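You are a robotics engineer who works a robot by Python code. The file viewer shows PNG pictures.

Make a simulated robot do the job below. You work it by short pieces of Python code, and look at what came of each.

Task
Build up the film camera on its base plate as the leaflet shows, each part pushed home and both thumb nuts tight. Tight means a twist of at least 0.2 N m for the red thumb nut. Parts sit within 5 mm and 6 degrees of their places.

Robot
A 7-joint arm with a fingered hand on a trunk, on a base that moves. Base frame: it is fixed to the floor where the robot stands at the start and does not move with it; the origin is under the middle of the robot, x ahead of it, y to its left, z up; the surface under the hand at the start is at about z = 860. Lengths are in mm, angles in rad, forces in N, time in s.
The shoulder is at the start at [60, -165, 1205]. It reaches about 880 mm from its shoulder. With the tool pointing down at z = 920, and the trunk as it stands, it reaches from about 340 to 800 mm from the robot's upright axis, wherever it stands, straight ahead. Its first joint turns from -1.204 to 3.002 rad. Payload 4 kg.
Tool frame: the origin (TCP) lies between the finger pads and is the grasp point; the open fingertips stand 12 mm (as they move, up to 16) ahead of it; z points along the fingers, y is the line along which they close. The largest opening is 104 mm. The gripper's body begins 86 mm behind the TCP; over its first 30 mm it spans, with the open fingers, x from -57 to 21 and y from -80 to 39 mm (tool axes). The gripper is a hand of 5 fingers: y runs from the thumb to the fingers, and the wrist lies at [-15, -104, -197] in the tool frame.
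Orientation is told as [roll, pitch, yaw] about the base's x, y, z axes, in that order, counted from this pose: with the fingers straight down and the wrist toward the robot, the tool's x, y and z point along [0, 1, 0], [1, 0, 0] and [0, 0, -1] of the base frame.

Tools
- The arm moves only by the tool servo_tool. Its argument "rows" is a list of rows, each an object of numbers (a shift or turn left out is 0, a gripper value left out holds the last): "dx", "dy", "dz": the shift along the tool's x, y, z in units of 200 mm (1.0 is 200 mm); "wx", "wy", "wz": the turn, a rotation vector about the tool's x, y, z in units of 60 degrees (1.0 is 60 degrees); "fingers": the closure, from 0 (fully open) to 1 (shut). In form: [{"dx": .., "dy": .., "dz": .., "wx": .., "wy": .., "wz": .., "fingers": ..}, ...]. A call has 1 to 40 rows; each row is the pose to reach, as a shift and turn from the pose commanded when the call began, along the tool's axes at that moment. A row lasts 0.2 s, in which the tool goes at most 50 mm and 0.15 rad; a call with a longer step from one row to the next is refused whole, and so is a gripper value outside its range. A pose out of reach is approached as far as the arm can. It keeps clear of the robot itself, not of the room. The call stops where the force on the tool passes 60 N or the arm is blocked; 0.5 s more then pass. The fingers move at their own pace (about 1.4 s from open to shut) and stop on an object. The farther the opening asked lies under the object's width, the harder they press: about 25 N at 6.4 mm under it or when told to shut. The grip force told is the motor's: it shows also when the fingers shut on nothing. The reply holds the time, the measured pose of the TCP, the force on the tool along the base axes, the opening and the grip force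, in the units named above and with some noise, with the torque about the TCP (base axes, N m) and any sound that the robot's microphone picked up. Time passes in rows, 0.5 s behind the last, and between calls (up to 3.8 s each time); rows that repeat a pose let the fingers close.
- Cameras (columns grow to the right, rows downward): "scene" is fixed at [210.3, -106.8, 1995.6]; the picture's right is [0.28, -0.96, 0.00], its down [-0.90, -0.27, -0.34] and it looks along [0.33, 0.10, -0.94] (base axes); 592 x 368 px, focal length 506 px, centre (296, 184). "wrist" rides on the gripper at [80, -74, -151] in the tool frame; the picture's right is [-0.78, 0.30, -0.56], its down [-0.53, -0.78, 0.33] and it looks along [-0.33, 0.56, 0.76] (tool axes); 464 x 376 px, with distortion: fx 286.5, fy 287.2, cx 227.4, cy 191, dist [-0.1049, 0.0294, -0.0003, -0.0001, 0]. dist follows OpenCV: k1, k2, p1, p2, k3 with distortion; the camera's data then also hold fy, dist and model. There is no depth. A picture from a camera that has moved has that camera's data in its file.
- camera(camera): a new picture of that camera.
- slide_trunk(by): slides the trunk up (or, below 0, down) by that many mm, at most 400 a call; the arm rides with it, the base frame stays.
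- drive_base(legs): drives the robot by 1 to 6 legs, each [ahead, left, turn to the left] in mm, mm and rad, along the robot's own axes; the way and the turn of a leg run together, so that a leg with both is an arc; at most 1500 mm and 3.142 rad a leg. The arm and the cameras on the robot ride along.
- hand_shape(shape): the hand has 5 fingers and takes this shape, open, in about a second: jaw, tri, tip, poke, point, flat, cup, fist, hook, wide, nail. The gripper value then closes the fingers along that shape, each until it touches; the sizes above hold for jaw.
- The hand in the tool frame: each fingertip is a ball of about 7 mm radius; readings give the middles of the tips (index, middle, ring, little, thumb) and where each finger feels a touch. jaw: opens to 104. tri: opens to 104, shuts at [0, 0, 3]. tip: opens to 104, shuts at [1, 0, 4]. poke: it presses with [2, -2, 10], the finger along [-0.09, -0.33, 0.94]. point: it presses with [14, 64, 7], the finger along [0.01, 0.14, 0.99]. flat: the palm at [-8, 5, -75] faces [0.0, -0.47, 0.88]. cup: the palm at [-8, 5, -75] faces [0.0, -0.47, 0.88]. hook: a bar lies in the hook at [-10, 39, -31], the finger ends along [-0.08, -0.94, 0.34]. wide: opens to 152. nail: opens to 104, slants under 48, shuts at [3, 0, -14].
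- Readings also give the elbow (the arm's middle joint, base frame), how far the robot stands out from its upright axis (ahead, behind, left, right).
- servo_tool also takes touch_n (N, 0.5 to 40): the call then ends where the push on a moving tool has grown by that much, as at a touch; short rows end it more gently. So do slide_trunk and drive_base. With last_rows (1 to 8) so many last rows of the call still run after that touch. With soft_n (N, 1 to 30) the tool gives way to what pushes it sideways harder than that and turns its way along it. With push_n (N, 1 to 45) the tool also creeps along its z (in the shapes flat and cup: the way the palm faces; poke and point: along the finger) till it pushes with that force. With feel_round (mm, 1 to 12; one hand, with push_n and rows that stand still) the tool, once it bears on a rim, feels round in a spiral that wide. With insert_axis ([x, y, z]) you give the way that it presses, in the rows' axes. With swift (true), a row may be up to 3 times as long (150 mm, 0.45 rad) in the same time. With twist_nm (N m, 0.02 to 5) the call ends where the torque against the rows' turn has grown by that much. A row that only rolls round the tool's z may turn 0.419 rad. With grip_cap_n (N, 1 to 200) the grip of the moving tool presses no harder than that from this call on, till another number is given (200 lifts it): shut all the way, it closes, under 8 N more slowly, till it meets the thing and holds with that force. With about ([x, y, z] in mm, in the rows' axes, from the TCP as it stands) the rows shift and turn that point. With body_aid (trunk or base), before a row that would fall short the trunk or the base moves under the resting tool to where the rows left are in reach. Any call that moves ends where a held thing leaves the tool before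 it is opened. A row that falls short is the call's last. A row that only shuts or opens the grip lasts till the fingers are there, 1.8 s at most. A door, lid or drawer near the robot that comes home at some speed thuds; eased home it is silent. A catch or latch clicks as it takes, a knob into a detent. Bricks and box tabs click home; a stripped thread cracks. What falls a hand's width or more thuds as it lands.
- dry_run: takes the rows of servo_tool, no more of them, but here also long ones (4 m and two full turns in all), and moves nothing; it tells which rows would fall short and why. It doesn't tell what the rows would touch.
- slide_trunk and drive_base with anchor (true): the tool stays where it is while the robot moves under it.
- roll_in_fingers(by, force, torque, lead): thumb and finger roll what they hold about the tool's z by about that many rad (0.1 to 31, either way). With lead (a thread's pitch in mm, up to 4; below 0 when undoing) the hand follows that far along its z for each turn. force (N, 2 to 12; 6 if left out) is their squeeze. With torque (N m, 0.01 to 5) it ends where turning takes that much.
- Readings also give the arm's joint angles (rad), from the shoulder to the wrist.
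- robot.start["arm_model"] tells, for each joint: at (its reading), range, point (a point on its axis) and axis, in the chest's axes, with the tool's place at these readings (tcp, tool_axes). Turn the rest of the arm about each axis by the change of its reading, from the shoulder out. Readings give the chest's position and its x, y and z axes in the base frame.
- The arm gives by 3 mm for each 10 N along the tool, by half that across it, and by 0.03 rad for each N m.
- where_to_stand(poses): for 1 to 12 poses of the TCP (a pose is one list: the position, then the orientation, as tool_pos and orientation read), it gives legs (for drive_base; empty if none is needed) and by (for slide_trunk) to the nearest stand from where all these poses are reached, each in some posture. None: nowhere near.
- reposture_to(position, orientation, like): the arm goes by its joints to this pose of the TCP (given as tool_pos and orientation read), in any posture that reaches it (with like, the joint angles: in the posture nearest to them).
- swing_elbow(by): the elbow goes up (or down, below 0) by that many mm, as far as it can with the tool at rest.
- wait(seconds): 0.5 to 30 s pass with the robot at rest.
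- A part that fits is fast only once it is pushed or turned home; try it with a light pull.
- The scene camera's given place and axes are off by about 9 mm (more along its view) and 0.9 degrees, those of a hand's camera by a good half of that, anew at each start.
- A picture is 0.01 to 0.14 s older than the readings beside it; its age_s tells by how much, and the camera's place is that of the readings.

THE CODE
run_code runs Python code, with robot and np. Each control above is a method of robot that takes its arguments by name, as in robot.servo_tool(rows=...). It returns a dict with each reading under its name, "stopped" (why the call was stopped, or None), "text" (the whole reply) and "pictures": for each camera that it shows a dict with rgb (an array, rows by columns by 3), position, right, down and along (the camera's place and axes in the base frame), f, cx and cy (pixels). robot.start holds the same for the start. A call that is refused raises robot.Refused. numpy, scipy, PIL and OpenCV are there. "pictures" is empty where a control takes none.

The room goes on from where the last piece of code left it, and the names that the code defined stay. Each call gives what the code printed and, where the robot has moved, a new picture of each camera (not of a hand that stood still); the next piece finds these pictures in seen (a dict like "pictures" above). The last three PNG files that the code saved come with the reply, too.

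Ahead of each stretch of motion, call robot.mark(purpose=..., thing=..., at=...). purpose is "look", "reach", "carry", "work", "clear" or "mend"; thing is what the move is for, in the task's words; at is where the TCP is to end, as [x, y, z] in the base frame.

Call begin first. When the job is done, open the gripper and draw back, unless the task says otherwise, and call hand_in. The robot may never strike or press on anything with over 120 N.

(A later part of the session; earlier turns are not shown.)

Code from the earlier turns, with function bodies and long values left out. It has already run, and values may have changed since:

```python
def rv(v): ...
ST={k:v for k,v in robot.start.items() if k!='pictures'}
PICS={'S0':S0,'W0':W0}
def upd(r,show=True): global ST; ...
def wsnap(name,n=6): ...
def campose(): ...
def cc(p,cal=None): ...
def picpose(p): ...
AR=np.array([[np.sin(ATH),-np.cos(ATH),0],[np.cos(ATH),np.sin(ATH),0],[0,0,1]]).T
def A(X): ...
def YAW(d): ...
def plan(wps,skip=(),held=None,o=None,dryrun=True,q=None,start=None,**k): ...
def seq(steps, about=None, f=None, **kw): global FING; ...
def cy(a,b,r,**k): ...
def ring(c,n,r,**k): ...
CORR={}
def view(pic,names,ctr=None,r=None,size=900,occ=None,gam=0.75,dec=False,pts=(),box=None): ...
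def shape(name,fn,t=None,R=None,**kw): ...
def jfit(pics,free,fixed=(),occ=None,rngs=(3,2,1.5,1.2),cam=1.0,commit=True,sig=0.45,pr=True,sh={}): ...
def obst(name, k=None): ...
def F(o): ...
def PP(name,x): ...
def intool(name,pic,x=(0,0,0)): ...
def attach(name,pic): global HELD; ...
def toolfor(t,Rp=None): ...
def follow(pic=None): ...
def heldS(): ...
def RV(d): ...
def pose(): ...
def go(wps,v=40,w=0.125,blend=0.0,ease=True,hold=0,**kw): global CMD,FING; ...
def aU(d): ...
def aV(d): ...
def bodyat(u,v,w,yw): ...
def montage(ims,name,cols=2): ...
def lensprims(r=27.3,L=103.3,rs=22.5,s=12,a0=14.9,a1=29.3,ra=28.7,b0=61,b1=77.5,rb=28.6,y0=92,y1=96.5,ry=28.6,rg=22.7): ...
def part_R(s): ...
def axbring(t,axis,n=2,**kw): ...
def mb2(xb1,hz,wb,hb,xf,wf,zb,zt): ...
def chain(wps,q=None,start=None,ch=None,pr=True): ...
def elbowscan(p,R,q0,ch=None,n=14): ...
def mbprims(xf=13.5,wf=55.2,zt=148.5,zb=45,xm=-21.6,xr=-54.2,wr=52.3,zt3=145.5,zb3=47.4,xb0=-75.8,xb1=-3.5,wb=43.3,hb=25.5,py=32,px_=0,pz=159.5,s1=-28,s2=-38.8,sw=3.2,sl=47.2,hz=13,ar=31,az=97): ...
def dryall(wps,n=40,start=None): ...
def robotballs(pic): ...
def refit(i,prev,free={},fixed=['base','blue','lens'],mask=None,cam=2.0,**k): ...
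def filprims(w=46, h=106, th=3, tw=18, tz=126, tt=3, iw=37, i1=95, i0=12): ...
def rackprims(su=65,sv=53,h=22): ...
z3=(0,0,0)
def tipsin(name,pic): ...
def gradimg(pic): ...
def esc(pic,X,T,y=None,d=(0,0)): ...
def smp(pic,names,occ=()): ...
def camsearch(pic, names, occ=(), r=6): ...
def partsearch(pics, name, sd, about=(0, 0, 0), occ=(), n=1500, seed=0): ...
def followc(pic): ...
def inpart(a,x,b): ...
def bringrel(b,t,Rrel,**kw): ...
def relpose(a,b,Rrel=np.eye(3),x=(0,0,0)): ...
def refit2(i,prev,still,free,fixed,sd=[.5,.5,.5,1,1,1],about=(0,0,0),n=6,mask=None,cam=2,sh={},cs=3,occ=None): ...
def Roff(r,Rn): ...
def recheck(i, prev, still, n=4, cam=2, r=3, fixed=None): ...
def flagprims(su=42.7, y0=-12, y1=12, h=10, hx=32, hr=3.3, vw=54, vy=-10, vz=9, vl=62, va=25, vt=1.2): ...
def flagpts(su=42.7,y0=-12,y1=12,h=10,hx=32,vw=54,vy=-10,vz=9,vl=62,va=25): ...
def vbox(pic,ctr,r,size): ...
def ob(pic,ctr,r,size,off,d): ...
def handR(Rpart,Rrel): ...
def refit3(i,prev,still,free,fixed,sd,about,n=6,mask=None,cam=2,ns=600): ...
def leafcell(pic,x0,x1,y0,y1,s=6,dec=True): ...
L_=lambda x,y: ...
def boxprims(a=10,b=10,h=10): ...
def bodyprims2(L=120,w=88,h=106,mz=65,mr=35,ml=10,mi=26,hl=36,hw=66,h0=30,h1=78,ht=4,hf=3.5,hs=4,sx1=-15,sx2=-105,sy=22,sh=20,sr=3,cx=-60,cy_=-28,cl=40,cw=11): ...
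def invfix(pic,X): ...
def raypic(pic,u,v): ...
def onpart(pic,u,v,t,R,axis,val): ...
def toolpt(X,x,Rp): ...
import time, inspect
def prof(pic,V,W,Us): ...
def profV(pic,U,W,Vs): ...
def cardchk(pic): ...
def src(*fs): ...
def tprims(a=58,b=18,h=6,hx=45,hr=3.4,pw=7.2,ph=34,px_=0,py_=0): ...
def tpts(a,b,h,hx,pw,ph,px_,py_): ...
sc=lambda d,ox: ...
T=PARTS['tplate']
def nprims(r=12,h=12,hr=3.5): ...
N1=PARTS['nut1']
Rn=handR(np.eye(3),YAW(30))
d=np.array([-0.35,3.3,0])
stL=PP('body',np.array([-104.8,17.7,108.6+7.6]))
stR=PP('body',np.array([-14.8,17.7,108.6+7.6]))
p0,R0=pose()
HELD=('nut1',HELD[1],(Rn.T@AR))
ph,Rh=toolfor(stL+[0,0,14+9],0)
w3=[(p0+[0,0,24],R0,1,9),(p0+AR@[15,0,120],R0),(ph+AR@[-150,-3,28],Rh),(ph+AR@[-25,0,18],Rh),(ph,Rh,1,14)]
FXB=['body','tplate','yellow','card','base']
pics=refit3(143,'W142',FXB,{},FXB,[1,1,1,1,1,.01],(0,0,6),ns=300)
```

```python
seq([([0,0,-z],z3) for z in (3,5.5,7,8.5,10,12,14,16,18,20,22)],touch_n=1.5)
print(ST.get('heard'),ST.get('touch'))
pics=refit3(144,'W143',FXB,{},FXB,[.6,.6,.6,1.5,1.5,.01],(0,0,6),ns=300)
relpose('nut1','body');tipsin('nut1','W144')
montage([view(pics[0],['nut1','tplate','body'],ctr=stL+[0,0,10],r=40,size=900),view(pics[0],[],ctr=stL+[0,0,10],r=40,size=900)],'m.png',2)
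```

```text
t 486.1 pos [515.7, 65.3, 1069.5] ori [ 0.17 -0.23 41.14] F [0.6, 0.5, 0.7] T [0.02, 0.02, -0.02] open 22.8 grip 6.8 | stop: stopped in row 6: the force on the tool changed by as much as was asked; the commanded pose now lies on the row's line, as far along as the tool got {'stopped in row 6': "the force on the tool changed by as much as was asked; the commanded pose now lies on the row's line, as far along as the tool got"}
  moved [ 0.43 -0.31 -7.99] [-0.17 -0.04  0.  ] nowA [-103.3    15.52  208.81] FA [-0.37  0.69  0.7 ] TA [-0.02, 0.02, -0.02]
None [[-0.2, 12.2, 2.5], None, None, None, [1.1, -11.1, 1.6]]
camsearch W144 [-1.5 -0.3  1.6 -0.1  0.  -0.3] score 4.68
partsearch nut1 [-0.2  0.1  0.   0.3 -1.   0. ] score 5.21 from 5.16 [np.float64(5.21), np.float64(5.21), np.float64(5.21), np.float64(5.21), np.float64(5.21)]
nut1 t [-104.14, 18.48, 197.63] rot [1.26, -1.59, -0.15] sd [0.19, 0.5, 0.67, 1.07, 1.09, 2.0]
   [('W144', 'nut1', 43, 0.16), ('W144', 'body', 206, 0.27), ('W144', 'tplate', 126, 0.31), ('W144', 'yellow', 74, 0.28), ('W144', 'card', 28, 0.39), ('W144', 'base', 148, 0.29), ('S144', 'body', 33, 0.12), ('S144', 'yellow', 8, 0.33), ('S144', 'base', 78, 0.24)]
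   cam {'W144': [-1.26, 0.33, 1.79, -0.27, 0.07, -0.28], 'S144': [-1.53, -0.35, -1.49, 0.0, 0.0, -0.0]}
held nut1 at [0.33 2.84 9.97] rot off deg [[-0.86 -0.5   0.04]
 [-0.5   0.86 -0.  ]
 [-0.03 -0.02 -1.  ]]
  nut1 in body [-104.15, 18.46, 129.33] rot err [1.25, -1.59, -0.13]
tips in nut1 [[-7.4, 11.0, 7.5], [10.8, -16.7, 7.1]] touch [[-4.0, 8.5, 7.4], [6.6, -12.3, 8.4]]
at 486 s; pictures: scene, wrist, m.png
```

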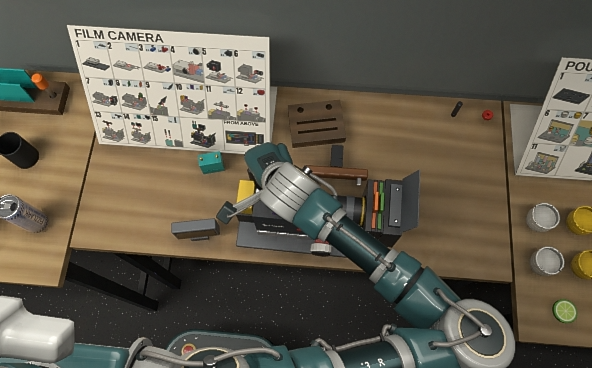

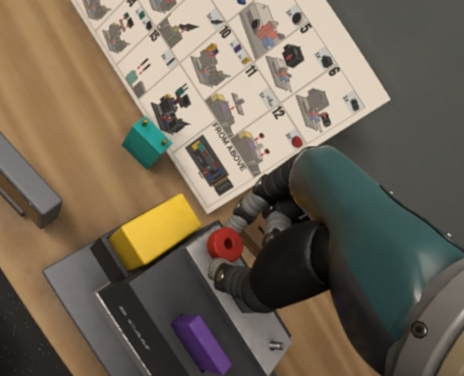

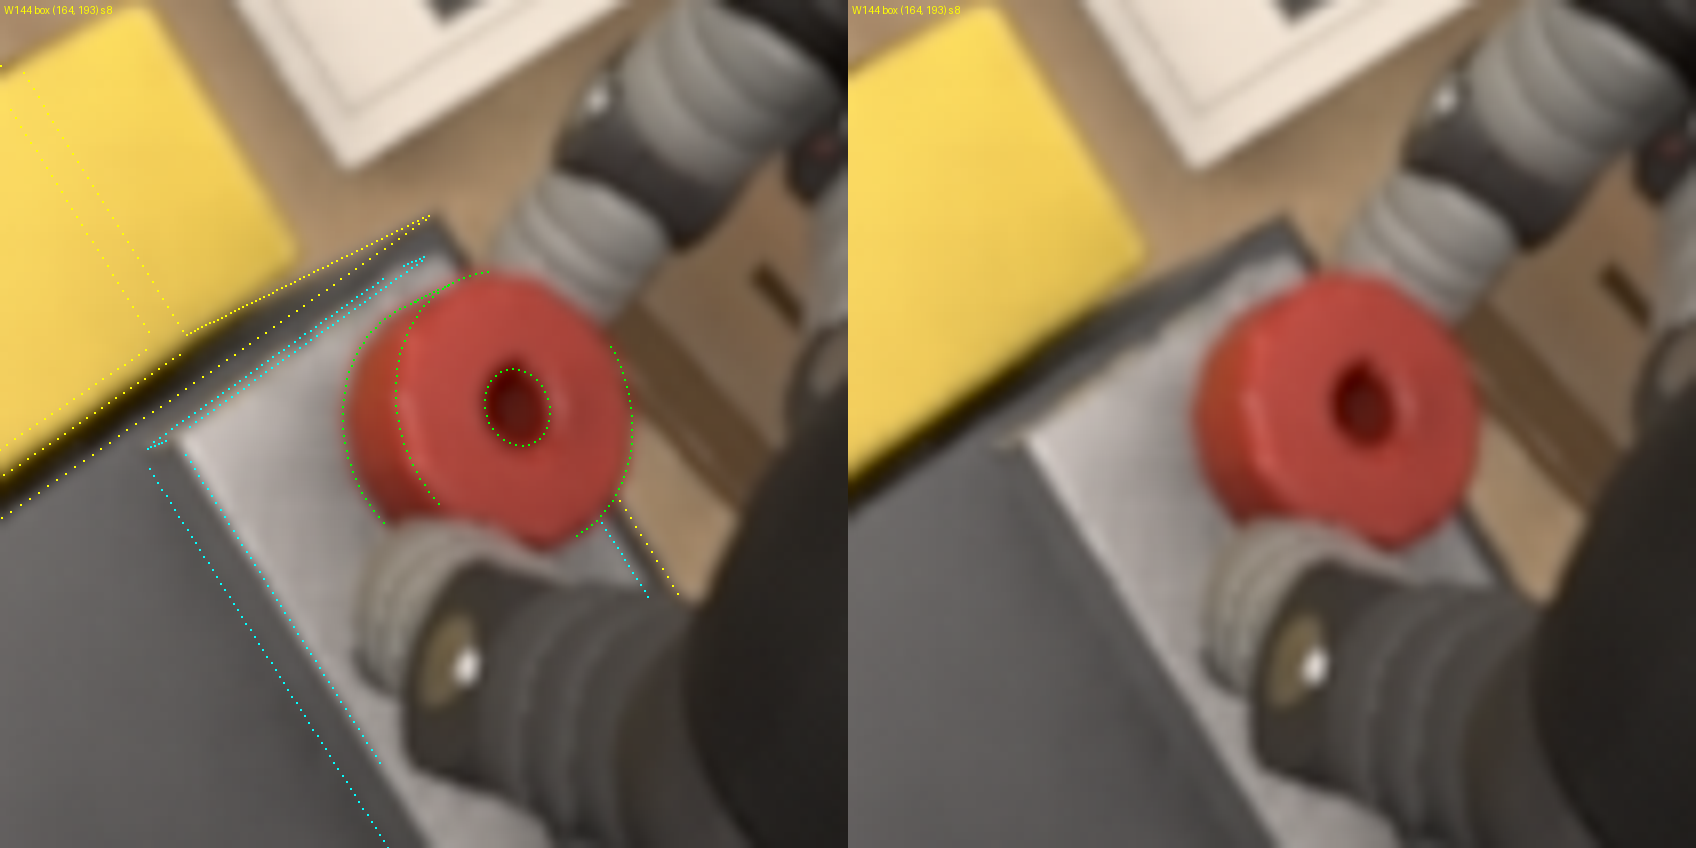

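```python
tl=stL+[0,0,14];tr=stR+[0,0,14]
def sprims(h=14,r=2.5): return [cy([0,0,0],[0,0,h],r,ends='b') if False else cy([0,0,0],[0,0,h],r)]
shape('stL',sprims,stL.copy(),np.eye(3));shape('stR',sprims,stR.copy(),np.eye(3))
montage([view(k,[n],ctr=c-[0,0,7],r=16,size=480,pts=[c],gam=.6) for k,n,c in (('W139','stL',tl),('W139','stR',tr),('W143','stR',tr),('W144','stR',tr),('W143','stL',tl),('W131','stR',tr),('W95','stR',tr),('W133','stR',tr))],'m.png',4)
```

```text
at 486 s; pictures: m.png
```

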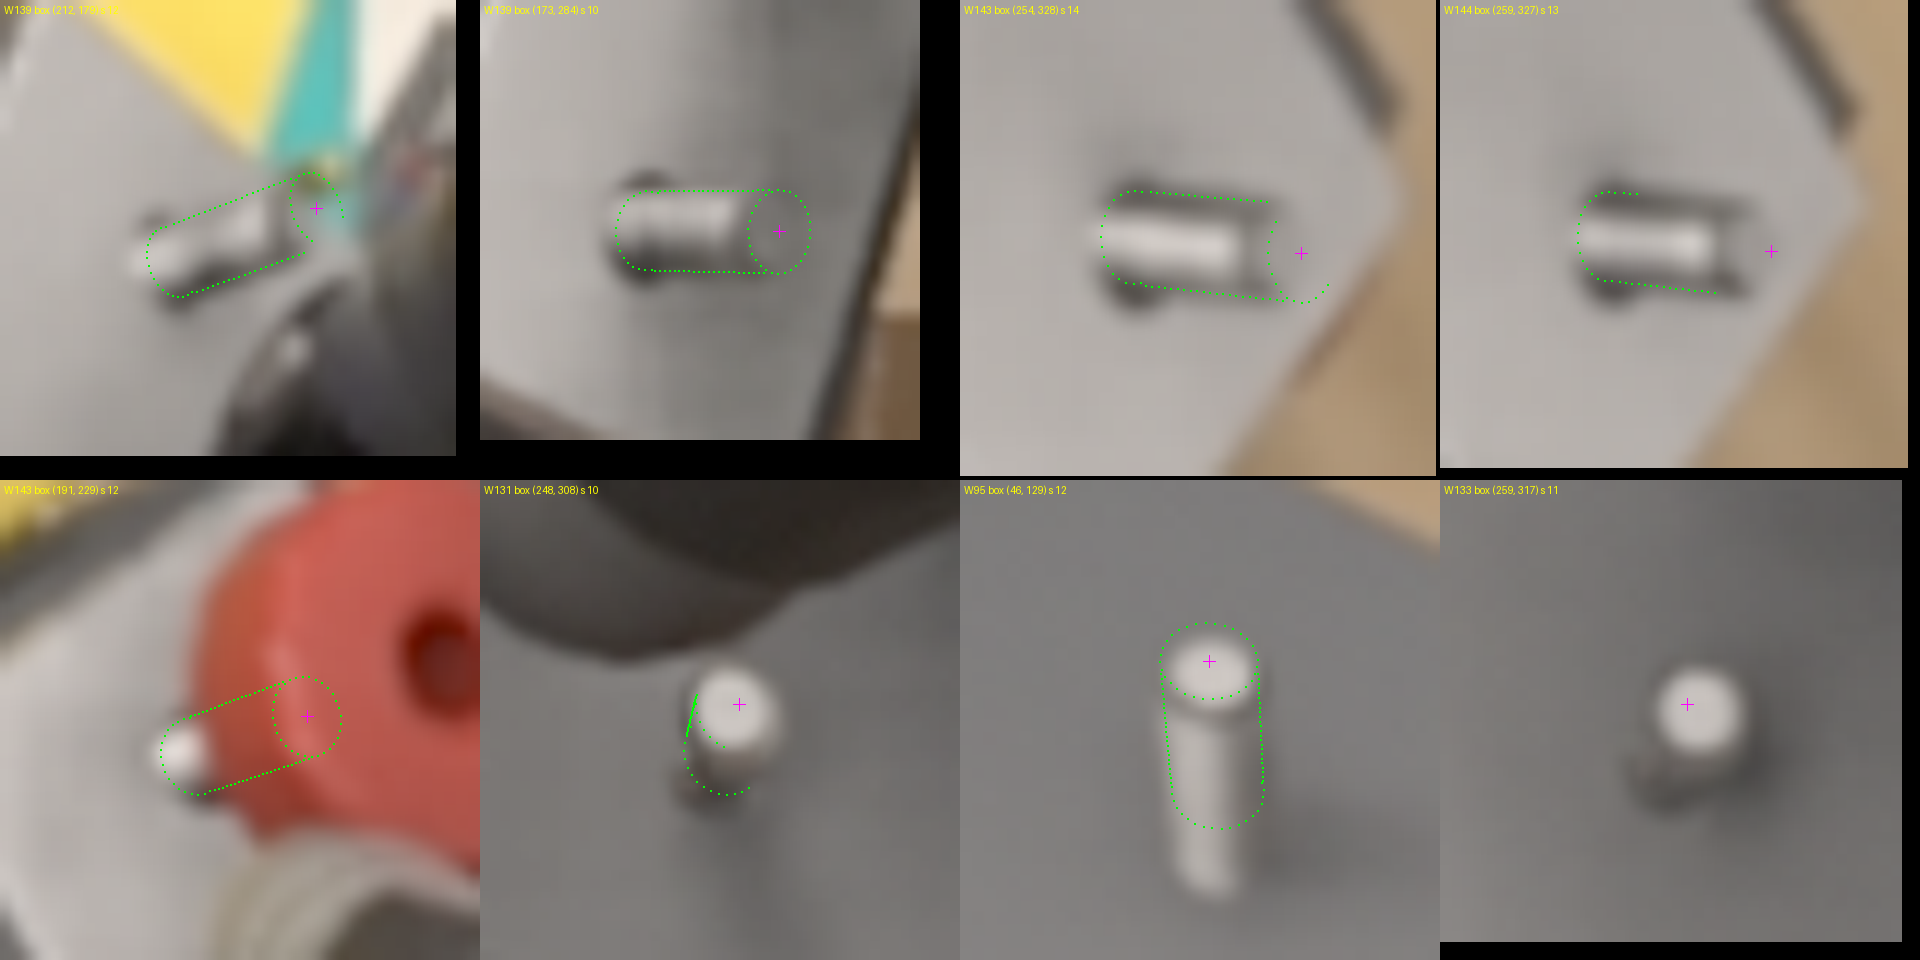

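```python
seq([([-.7,-1.1,.3],z3)]+[([-.7,-1.1,-z],z3) for z in (1,2.5,4,6,8,10,12,14)],touch_n=2.5)
print(ST.get('heard'),ST.get('touch'))
pics=refit3(145,'W144',FXB,{},FXB,[.6,.6,.6,1.5,1.5,.01],(0,0,6),ns=300)
relpose('nut1','body');tipsin('nut1','W145')
montage([view(pics[0],['nut1','tplate','body'],ctr=stL+[0,0,10],r=40,size=900),view(pics[0],[],ctr=stL+[0,0,10],r=40,size=900)],'m.png',2)
```

```text
t 487.5 pos [513.4, 66.3, 1070.0] ori [ 0.17 -0.23 41.14] F [1.9, 0.4, 1.1] T [-0.02, -0.01, -0.02] open 22.8 grip 6.8 | stop: stopped in row 4: the force on the tool changed by as much as was asked; the commanded pose now lies on the row's line, as far along as the tool got {'stopped in row 4': "the force on the tool changed by as much as was asked; the commanded pose now lies on the row's line, as far along as the tool got"}
  moved [-0.11 -1.76  0.48] [0.06 0.04 0.12] nowA [-103.41   13.76  209.29] FA [-0.03  1.94  1.1 ] TA [0.01, -0.02, -0.02]
None [[1.2, 12.8, 4.3], None, None, None, [0.6, -11.0, 2.5]]
camsearch W145 [-0.4 -0.1  1.8 -0.3  0.1 -0.3] score 4.69
partsearch nut1 [-0.4  0.   0.   1.  -1.7  0. ] score 5.10 from 4.88 [np.float64(5.1), np.float64(5.1), np.float64(5.1), np.float64(5.1), np.float64(5.1)]
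nut1 t [-105.03, 17.56, 198.29] rot [3.77, -4.75, -0.01] sd [0.19, 0.49, 0.66, 1.09, 1.15, 2.0]
   [('W145', 'nut1', 43, 0.18), ('W145', 'body', 205, 0.25), ('W145', 'tplate', 120, 0.3), ('W145', 'yellow', 74, 0.2), ('W145', 'card', 28, 0.4), ('W145', 'base', 148, 0.28), ('S145', 'body', 28, 0.13), ('S145', 'yellow', 9, 0.29), ('S145', 'base', 76, 0.23)]
   cam {'W145': [-0.47, -0.78, 2.4, -0.21, 0.12, -0.21], 'S145': [-1.57, -0.29, -1.66, 0.0, 0.0, -0.0]}
held nut1 at [0.59 2.96 9.1 ] rot off deg [-0.8  -5.99  3.57]
  nut1 in body [-105.04, 17.54, 129.99] rot err [3.76, -4.75, 0.01]
tips in nut1 [[-7.4, 12.5, 5.8], [10.2, -17.3, 7.8]] touch [[-5.1, 8.5, 4.7], [7.6, -11.7, 6.7]]
at 488 s; pictures: scene, wrist, m.png
```

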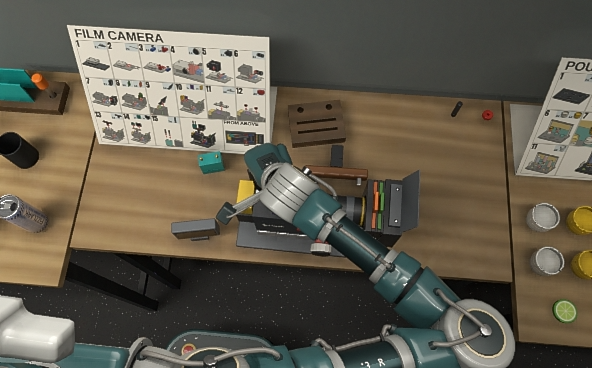

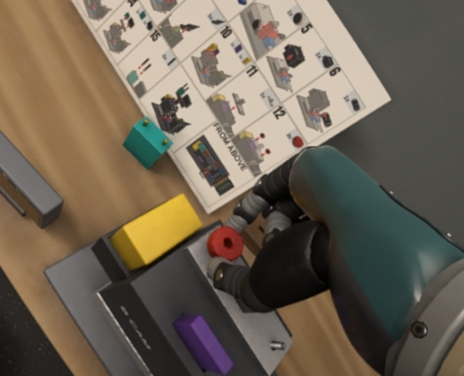

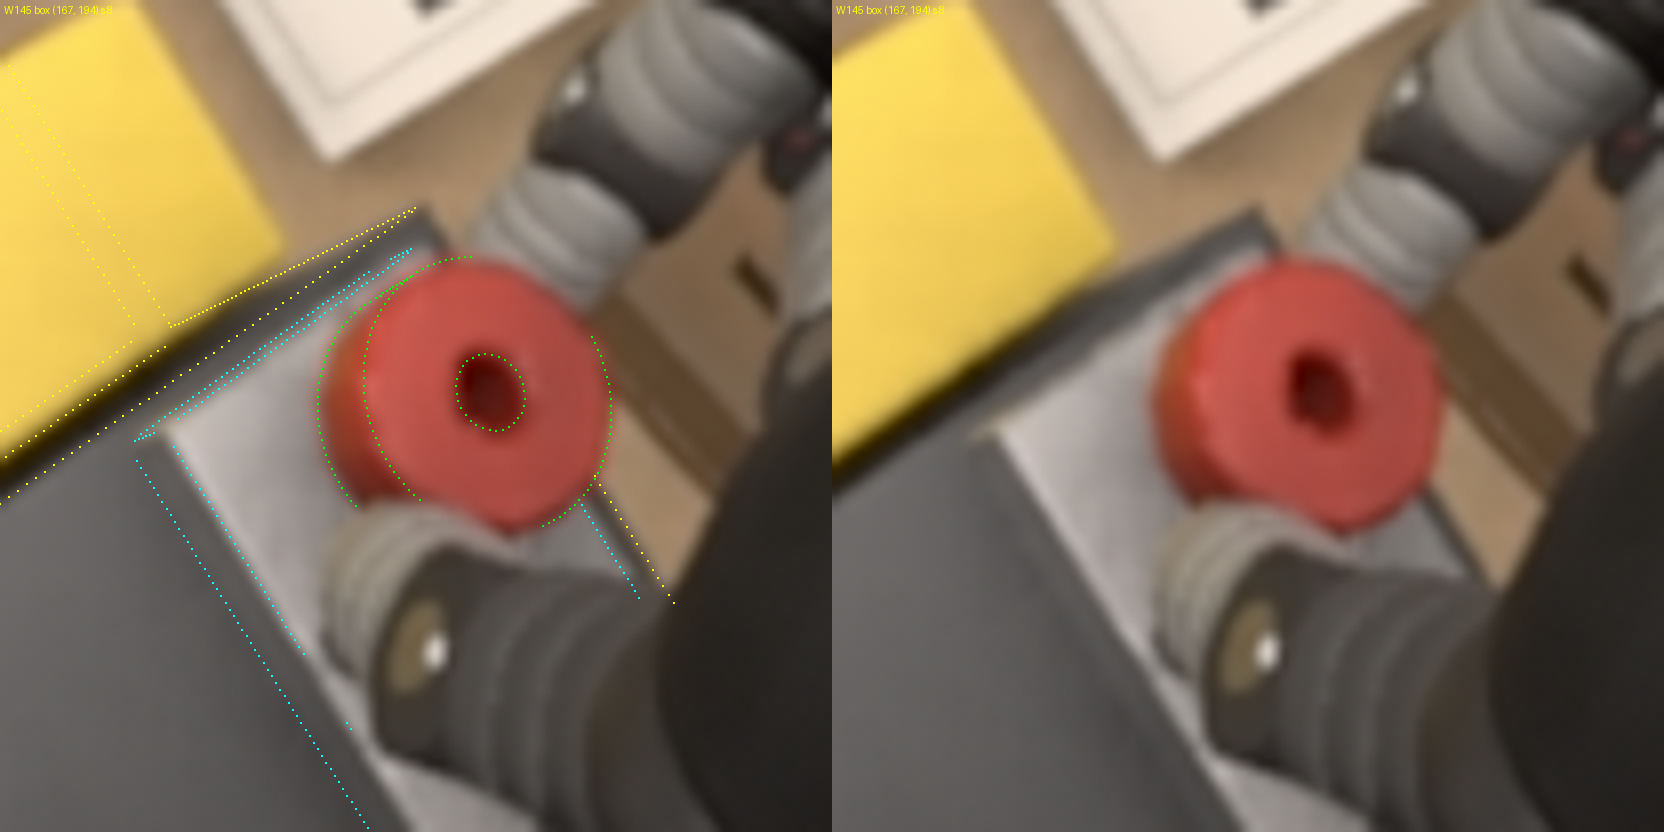

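```python
def tcpA(pic):
    c=cc(pic);y=CORR.get(pic,np.zeros(6));o=A(c['position']);Q=rv(np.radians(y[3:]))
    p,R=campose(pic) if 'pic' in inspect.signature(campose).parameters else (None,None)
    return o+Q.T@(A(p)-y[:3]-o)
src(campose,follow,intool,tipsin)
for k in ('W143','W144','W145'):
    s=PICS[k]['st'];print(k,s['force'],s['ft_torque'],s['fingertips'][0],s['fingertips'][4])
r=upd(robot.wait(seconds=0.5)) if False else None
```

```text
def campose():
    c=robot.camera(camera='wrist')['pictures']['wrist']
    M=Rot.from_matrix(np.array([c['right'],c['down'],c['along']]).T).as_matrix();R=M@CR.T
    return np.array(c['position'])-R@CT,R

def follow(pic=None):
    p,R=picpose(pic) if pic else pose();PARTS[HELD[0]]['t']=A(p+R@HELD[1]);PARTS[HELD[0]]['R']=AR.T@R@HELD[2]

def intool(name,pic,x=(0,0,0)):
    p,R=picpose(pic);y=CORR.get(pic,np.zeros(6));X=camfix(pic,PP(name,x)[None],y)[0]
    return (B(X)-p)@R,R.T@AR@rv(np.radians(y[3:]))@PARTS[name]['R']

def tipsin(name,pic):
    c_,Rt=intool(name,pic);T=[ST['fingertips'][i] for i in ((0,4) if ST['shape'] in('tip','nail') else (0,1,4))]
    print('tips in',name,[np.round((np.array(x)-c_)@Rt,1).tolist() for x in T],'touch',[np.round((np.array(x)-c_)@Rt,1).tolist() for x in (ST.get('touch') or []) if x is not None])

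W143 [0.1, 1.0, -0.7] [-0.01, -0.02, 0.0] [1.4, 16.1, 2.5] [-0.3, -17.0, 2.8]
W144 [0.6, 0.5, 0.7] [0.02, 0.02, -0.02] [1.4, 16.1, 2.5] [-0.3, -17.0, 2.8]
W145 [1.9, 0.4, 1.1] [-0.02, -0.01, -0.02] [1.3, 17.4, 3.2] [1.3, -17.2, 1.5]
at 488 s; pictures: none, as the robot has not moved
```

```python
def tcpA(pic,x=(0,0,0)):
    p,R=picpose(pic);y=CORR.get(pic,np.zeros(6));o=A(cc(pic)['position']);Q=rv(np.radians(y[3:]))
    return o+Q.T@(A(p+R@np.array(x,float))-y[:3]-o)
for k in ('W143','W144','W145'): print(k,tcpA(k,(0.5,2.45,10)))
print(tcpA('W141',(0.5,2.45,10)),N1['t'])
# cross-check: how the right stud's foot and the plate project, fitting only near parts
for k in ('W143','W144','W145'):
    y0=CORR[k].copy();jfit([k],{'tplate':[.5,.5,.01,.01,.01,.3]},fixed=['body','card'],occ=['body','card','tplate','nut1','yellow'],cam=2,rngs=(1.2,1.0),commit=False,pr=True);CORR[k]=y0
```

```text
W143 [-104.78   17.69  205.12]
W144 [-104.09   18.05  197.6 ]
W145 [-104.7    17.17  197.39]
[-508.9     0.6     0.56] [-105.03   17.56  198.29]
tplate t [-59.34, 17.46, 176.9] rot [0.0, -0.0, -0.63] sd [0.12, 0.09, 0.01, 0.01, 0.01, 0.11]
   [('W143', 'tplate', 125, 0.2), ('W143', 'body', 209, 0.24), ('W143', 'card', 31, 0.14)]
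   cam {'W143': [-1.45, 0.02, 1.93, 0.0, -0.06, -0.15]}
tplate t [-59.4, 17.55, 176.9] rot [0.0, -0.0, -0.67] sd [0.12, 0.1, 0.01, 0.01, 0.01, 0.11]
   [('W144', 'tplate', 123, 0.17), ('W144', 'body', 203, 0.25), ('W144', 'card', 28, 0.33)]
   cam {'W144': [-1.82, -0.44, 2.0, -0.14, -0.08, -0.14]}
tplate t [-59.27, 17.67, 176.9] rot [0.0, -0.0, -0.63] sd [0.12, 0.1, 0.01, 0.01, 0.01, 0.11]
   [('W145', 'tplate', 119, 0.2), ('W145', 'body', 206, 0.22), ('W145', 'card', 27, 0.35)]
   cam {'W145': [-0.79, -1.44, 2.46, -0.1, 0.01, -0.04]}
at 488 s; pictures: none, as the robot has not moved
```

```python
seq([([.9,1.6,0],z3)]*5)
pics=refit3(146,'W145',FXB,{},FXB,[.6,.6,.6,2.5,2.5,.01],(0,0,6),ns=300)
relpose('nut1','body');print(tcpA('W146',(0.5,2.45,10)),ST.get('mean force'),ST['force'])
montage([view(pics[0],['nut1','tplate','body'],ctr=stL+[0,0,10],r=40,size=900),view(pics[0],[],ctr=stL+[0,0,10],r=40,size=900)],'m.png',2)
```

```text
t 488.6 pos [515.3, 65.5, 1071.1] ori [ 0.17 -0.23 41.14] F [0.7, -0.5, 1.2] T [0.03, -0.01, -0.03] open 21.9 grip 7.4 | stop: None 
  moved [ 0.92  2.44 -1.53] [ 0.04  0.01 -0.15] nowA [-102.49   16.19  207.76] FA [-0.    0.4   0.91] TA [0.02, 0.03, -0.03]
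camsearch W146 [-0.1  0.1  2.7 -0.2  0.1 -0.2] score 4.65
partsearch nut1 [ 0.1 -0.1 -0.1 -0.8 -0.6  0. ] score 5.17 from 5.14 [np.float64(5.17), np.float64(5.17), np.float64(5.17), np.float64(5.17), np.float64(5.17)]
nut1 t [-104.52, 19.15, 196.77] rot [2.69, -4.65, -0.1] sd [0.2, 0.5, 0.7, 1.19, 1.26, 1.99]
   [('W146', 'nut1', 42, 0.15), ('W146', 'body', 207, 0.3), ('W146', 'tplate', 127, 0.29), ('W146', 'yellow', 74, 0.22), ('W146', 'card', 28, 0.31), ('W146', 'base', 146, 0.26), ('S146', 'body', 33, 0.12), ('S146', 'yellow', 8, 0.34), ('S146', 'base', 77, 0.22)]
   cam {'W146': [0.09, 0.78, 1.15, -0.22, 0.11, -0.31], 'S146': [-1.53, -0.34, -1.51, 0.0, 0.0, -0.0]}
held nut1 at [-0.04  3.28 10.36] rot off deg [[-0.86 -0.5   0.09]
 [-0.5   0.86  0.01]
 [-0.08 -0.04 -1.  ]]
  nut1 in body [-104.52, 19.13, 128.47] rot err [2.68, -4.65, -0.08]
[-104.56   18.16  197.12] [0.39, 0.08, 0.91] [0.7, -0.5, 1.2]
at 489 s; pictures: scene, wrist, m.png
```

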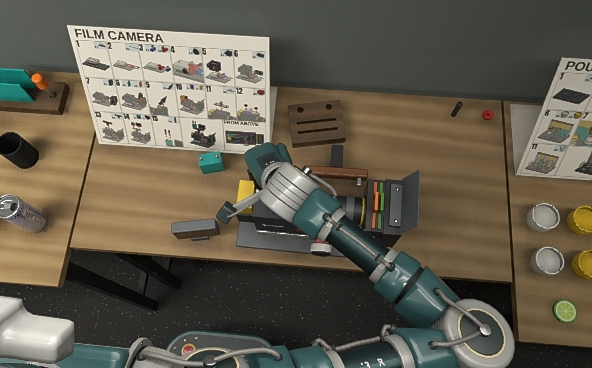

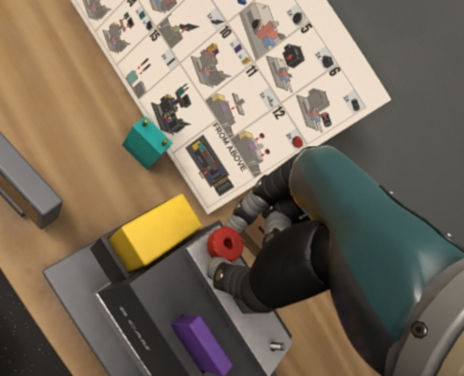

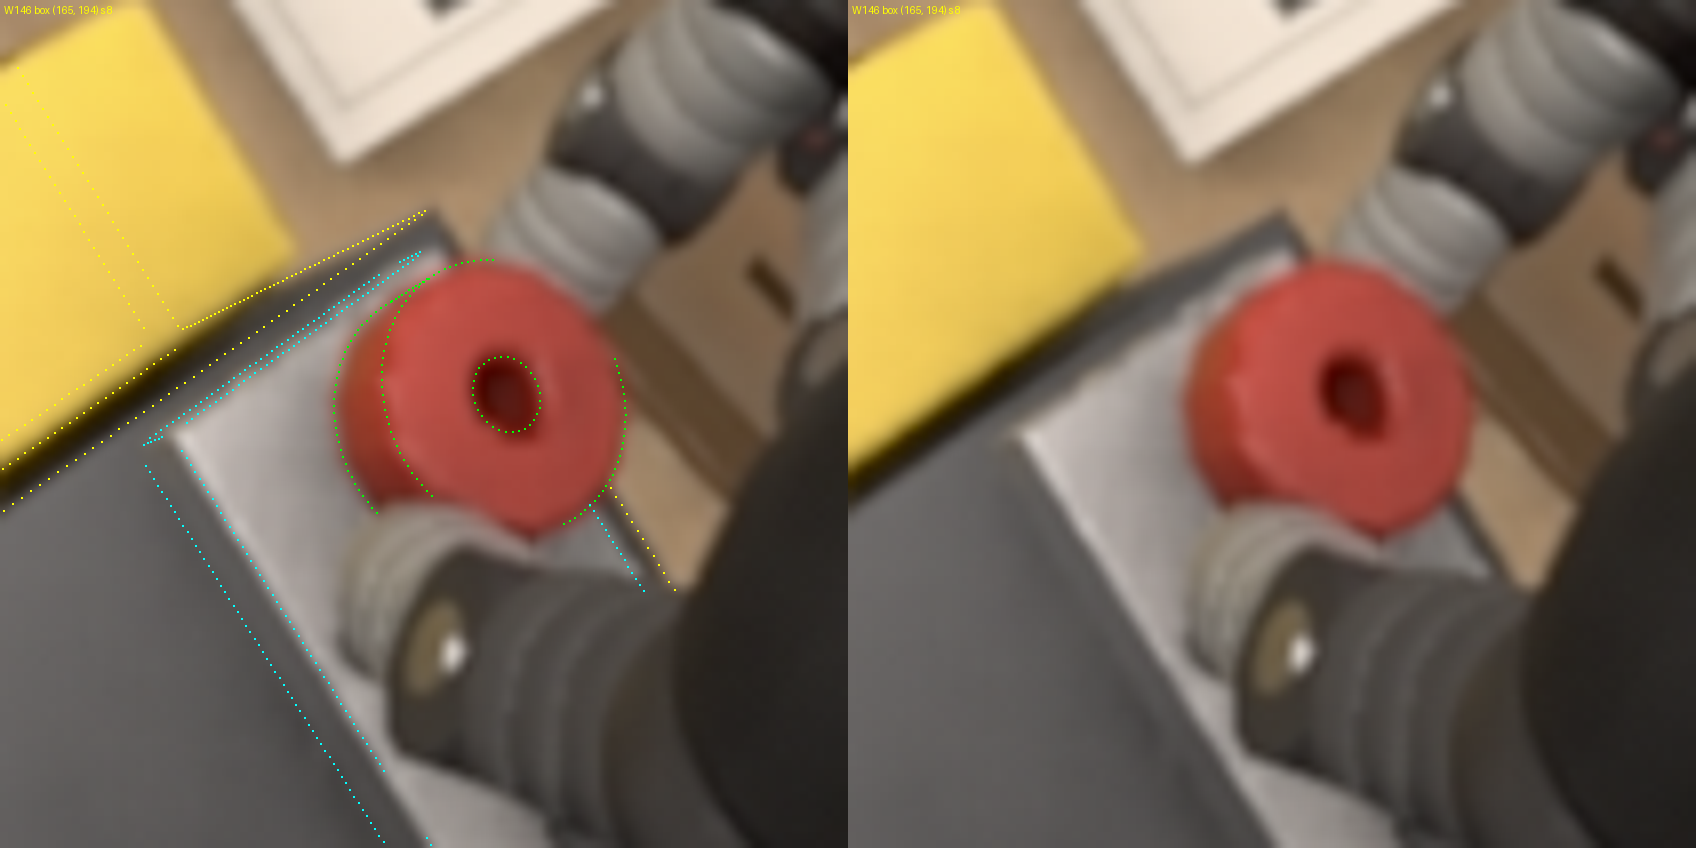

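```python
seq([([.7,1.1,-.5],z3)]*6)
pics=refit3(147,'W146',FXB,{},FXB,[.6,.6,.6,2.5,2.5,.01],(0,0,6),ns=300)
relpose('nut1','body');print(tcpA('W147',(0.5,2.45,10)),ST.get('mean force'),ST['force'])
montage([view(k,[],box=(195,215,255,275),size=480,gam=.6) for k in ('W143','W144','W145','W146','W147')],'m.png',3)
```

```text
t 489.9 pos [516.0, 65.0, 1070.9] ori [ 0.17 -0.23 41.14] F [-1.0, 1.5, 0.3] T [-0.02, 0.0, 0.01] open 21.9 grip 7.1 | stop: None 
  moved [ 0.76 -0.24 -0.35] [-0.07  0.05  0.06] nowA [-101.73   15.96  207.41] FA [-0.26  0.23 -0.28] TA [-0.0, -0.02, 0.01]
camsearch W147 [ 0.1 -0.3  0.8 -0.2  0.1 -0.3] score 4.63
partsearch nut1 [ 0.3 -0.   0.  -0.6  1.1 -0. ] score 5.16 from 5.08 [np.float64(5.16), np.float64(5.16), np.float64(5.16), np.float64(5.16), np.float64(5.16)]
nut1 t [-103.57, 19.88, 196.73] rot [1.34, -2.15, -0.03] sd [0.19, 0.5, 0.67, 1.07, 1.12, 2.0]
   [('W147', 'nut1', 45, 0.14), ('W147', 'body', 211, 0.28), ('W147', 'tplate', 129, 0.29), ('W147', 'yellow', 74, 0.18), ('W147', 'card', 28, 0.38), ('W147', 'base', 133, 0.27), ('S147', 'body', 33, 0.12), ('S147', 'yellow', 8, 0.33), ('S147', 'base', 77, 0.22)]
   cam {'W147': [-0.26, -0.59, 1.37, -0.25, 0.07, -0.37], 'S147': [-1.51, -0.37, -1.41, 0.0, 0.0, -0.0]}
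held nut1 at [0.13 2.81 9.86] rot off deg [[-0.86 -0.5   0.05]
 [-0.5   0.86  0.  ]
 [-0.04 -0.02 -1.  ]]
  nut1 in body [-103.57, 19.86, 128.42] rot err [1.33, -2.15, -0.02]
[-103.7    19.39  196.59] [0.18, 0.3, -0.28] [-1.0, 1.5, 0.3]
at 490 s; pictures: scene, wrist, m.png
```

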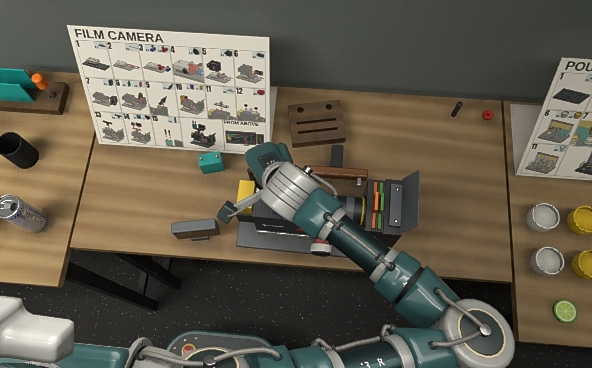

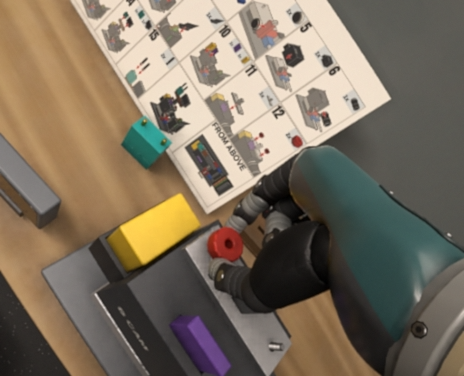

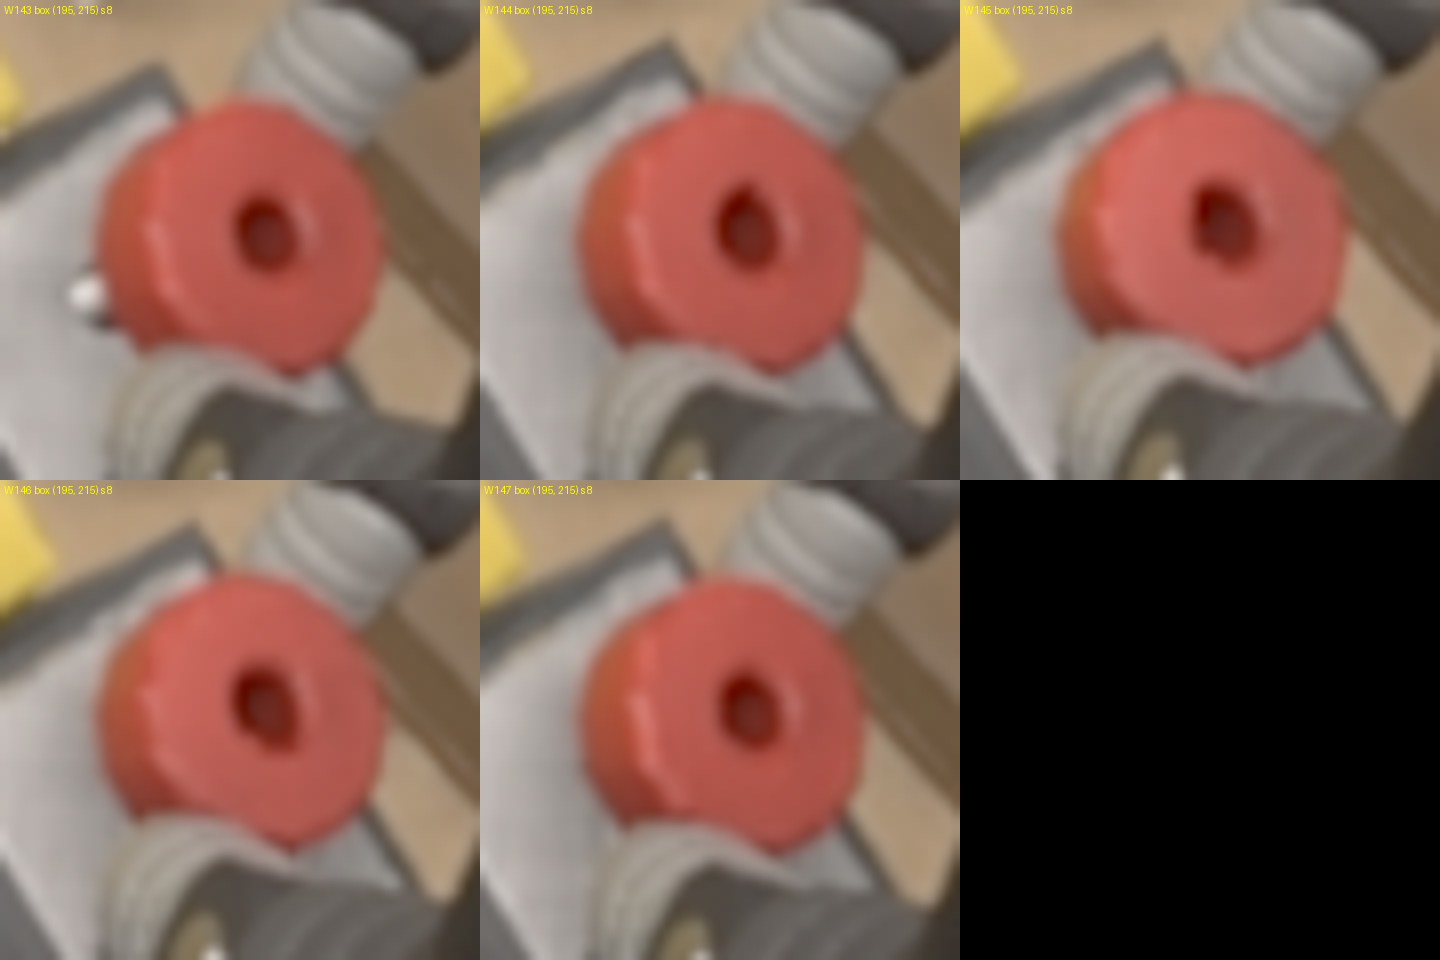

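```python
seq([([0,0,-z],z3) for z in (1,2.5,4,6,8,10,12,14)],touch_n=2.0)
print(ST.get('heard'),ST.get('touch'))
pics=refit3(148,'W147',FXB,{},FXB,[.6,.6,.6,1.5,1.5,.01],(0,0,6),ns=300)
relpose('nut1','body');print(tcpA('W148',(0.5,2.45,10)))
montage([view(pics[0],['nut1','tplate','body'],ctr=stL+[0,0,10],r=40,size=900),view(pics[0],[],ctr=stL+[0,0,10],r=40,size=900)],'m.png',2)
```

```text
t 491.5 pos [516.7, 65.4, 1065.0] ori [ 0.17 -0.23 41.14] F [-1.1, 1.4, -0.7] T [0.0, 0.0, 0.0] open 21.8 grip 6.6 | stop: stopped in row 5: the force on the tool changed by as much as was asked; the commanded pose now lies on the row's line, as far along as the tool got {'stopped in row 5': "the force on the tool changed by as much as was asked; the commanded pose now lies on the row's line, as far along as the tool got"}
  moved [-1.4   1.03 -5.43] [-0.04 -0.06  0.02] nowA [-103.13   16.99  201.97] FA [-1.59 -0.81 -0.7 ] TA [0.0, 0.0, 0.0]
None [[0.0, 12.4, 3.9], None, None, None, [-0.8, -11.6, 3.2]]
camsearch W148 [-1.   0.3  1.5 -0.2  0.1 -0.4] score 4.61
partsearch nut1 [ 0.1 -0.1 -0.2 -0.1 -0.2 -0. ] score 5.05 from 5.00 [np.float64(5.05), np.float64(5.05), np.float64(5.05), np.float64(5.05), np.float64(5.05)]
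nut1 t [-104.12, 20.16, 190.54] rot [0.63, -1.41, 0.01] sd [0.19, 0.49, 0.65, 1.03, 1.11, 2.0]
   [('W148', 'nut1', 41, 0.12), ('W148', 'body', 210, 0.26), ('W148', 'tplate', 118, 0.29), ('W148', 'yellow', 75, 0.14), ('W148', 'card', 25, 0.28), ('W148', 'base', 148, 0.28), ('S148', 'body', 30, 0.13), ('S148', 'yellow', 8, 0.34), ('S148', 'base', 78, 0.24)]
   cam {'W148': [-1.32, 0.39, 1.69, -0.31, -0.05, -0.34], 'S148': [-1.56, -0.34, -1.5, 0.0, 0.0, -0.0]}
held nut1 at [ 0.02  2.79 10.34] rot off deg [[-0.86 -0.5   0.03]
 [-0.5   0.86  0.01]
 [-0.03 -0.01 -1.  ]]
  nut1 in body [-104.13, 20.14, 122.24] rot err [0.63, -1.41, 0.03]
[-104.37   19.63  190.88]
at 492 s; pictures: scene, wrist, m.png
```

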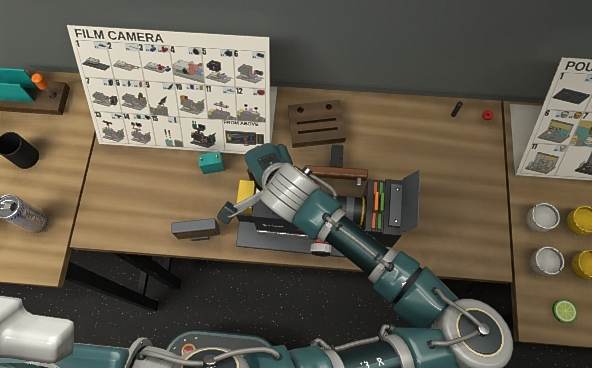

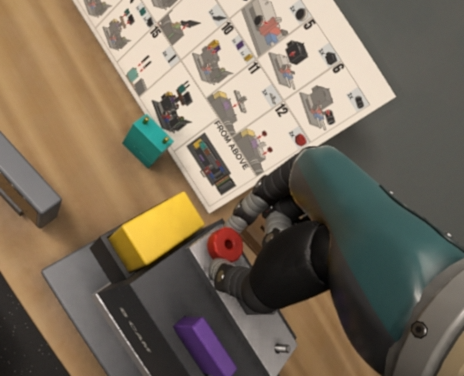

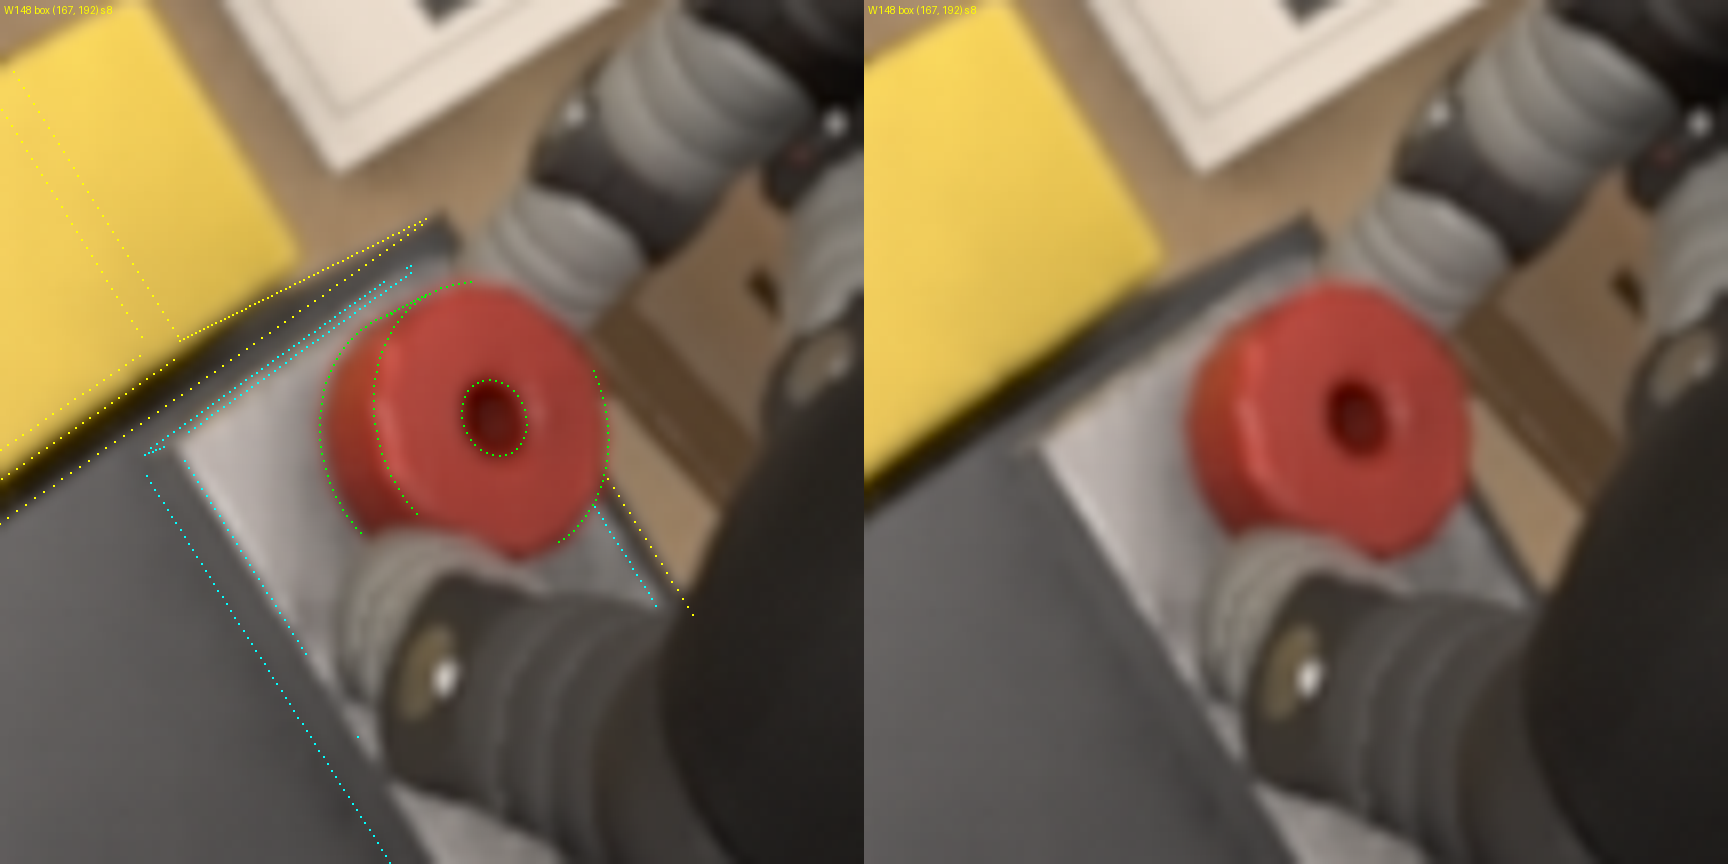

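```python
seq([([-.6,-.3,-z],z3) for z in (0.5,1.5,2.5,3.5,4.5,5.5,6.5,8)],touch_n=3.0)
print(ST.get('heard'),ST.get('touch'))
def nprims(r=12,h=12.6,h0=3,hr=3.3): return [cy([0,0,h0],[0,0,h],r),ring([0,0,h],[0,0,1],hr,wt=.6)]
tN,RN=N1['t'].copy(),N1['R'].copy()
shape('nut0',nprims,np.array([-508.3,-2.0,0]),np.eye(3))
pp=['W103','W104','W105','W102','W135','W134','W140','W141']
for k in pp: camsearch(k,['nut0'],r=3)
jfit(pp,{'nut0':[3,3,.01,.01,.01,.01]},cam=1.0,rngs=(2,1.5,1.2),sh={'nut0':dict(r=1,h=2.5,h0=2.5,hr=.7)})
montage([view(k,['nut0'],ctr=(-508,0,6),r=24,size=400,gam=.5) for k in pp[2:]+['W136','W131']],'m.png',4)
```

```text
t 493.0 pos [516.4, 65.6, 1063.8] ori [ 0.17 -0.23 41.14] F [1.4, 0.7, -0.7] T [0.03, 0.0, -0.01] open 21.9 grip 7.0 | stop: stopped in row 5: the force on the tool changed by as much as was asked; the commanded pose now lies on the row's line, as far along as the tool got {'stopped in row 5': "the force on the tool changed by as much as was asked; the commanded pose now lies on the row's line, as far along as the tool got"}
  moved [-1.2  -0.4  -0.63] [-0.01  0.01  0.04] nowA [-104.33   16.59  201.35] FA [-0.42  1.51 -0.7 ] TA [0.01, 0.03, -0.01]
None [[0.8, 12.7, 4.5], None, None, None, [-0.3, -10.9, 2.1]]
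camsearch W103 [ 1.5 -0.8  0.1 -0.  -0.1 -0.1] score 5.06
camsearch W104 [ 1.5 -0.9  0.1 -0.  -0.1 -0.1] score 5.04
camsearch W105 [ 1.5 -1.2  0.3 -0.1 -0.2 -0.1] score 5.10
camsearch W102 [ 1.  -0.3 -0.1  0.1 -0.  -0. ] score 5.20
camsearch W135 [ 1.3  0.5 -2.1  0.1  0.2  0.1] score 5.16
camsearch W134 [ 1.3  0.4 -1.7  0.1  0.3  0.1] score 5.29
camsearch W140 [ 1.  -0.9 -1.4  0.  -0.1 -0. ] score 5.16
camsearch W141 [ 1.5 -0.6 -0.7  0.1 -0.1 -0.1] score 4.56
nut0 t [-506.33, -2.97, 0.0] rot [-0.0, -0.0, -0.0] sd [0.41, 0.57, 0.01, 0.01, 0.01, 0.01]
  shape nut0 {'r': (12.1, 0.1), 'h': (12.9, 0.8), 'h0': (3.9, 0.9), 'hr': (3.4, 0.1)}
   [('W103', 'nut0', 69, 0.22), ('W104', 'nut0', 66, 0.16), ('W105', 'nut0', 61, 0.22), ('W102', 'nut0', 55, 0.18), ('W135', 'nut0', 50, 0.17), ('W134', 'nut0', 46, 0.18), ('W140', 'nut0', 58, 0.09), ('W141', 'nut0', 66, 0.09)]
   cam {'W103': [0.16, -0.08, -0.03, -0.03, -0.02, -0.01], 'W104': [0.15, -0.19, 0.08, -0.03, -0.03, -0.02], 'W105': [0.27, -0.37, 0.32, -0.07, -0.07, -0.03], 'W102': [-0.25, 0.26, 0.19, 0.07, 0.05, 0.03], 'W135': [0.08, 0.13, -0.34, -0.01, -0.1, -0.04], 'W134': [-0.21, 0.3, 0.07, 0.06, 0.03, -0.04], 'W140': [-0.18, -0.13, -0.16, -0.06, 0.03, 0.02], 'W141': [0.12, 0.01, 0.0, -0.0, -0.01, -0.01]}
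at 493 s; pictures: scene, wrist, m.png
```

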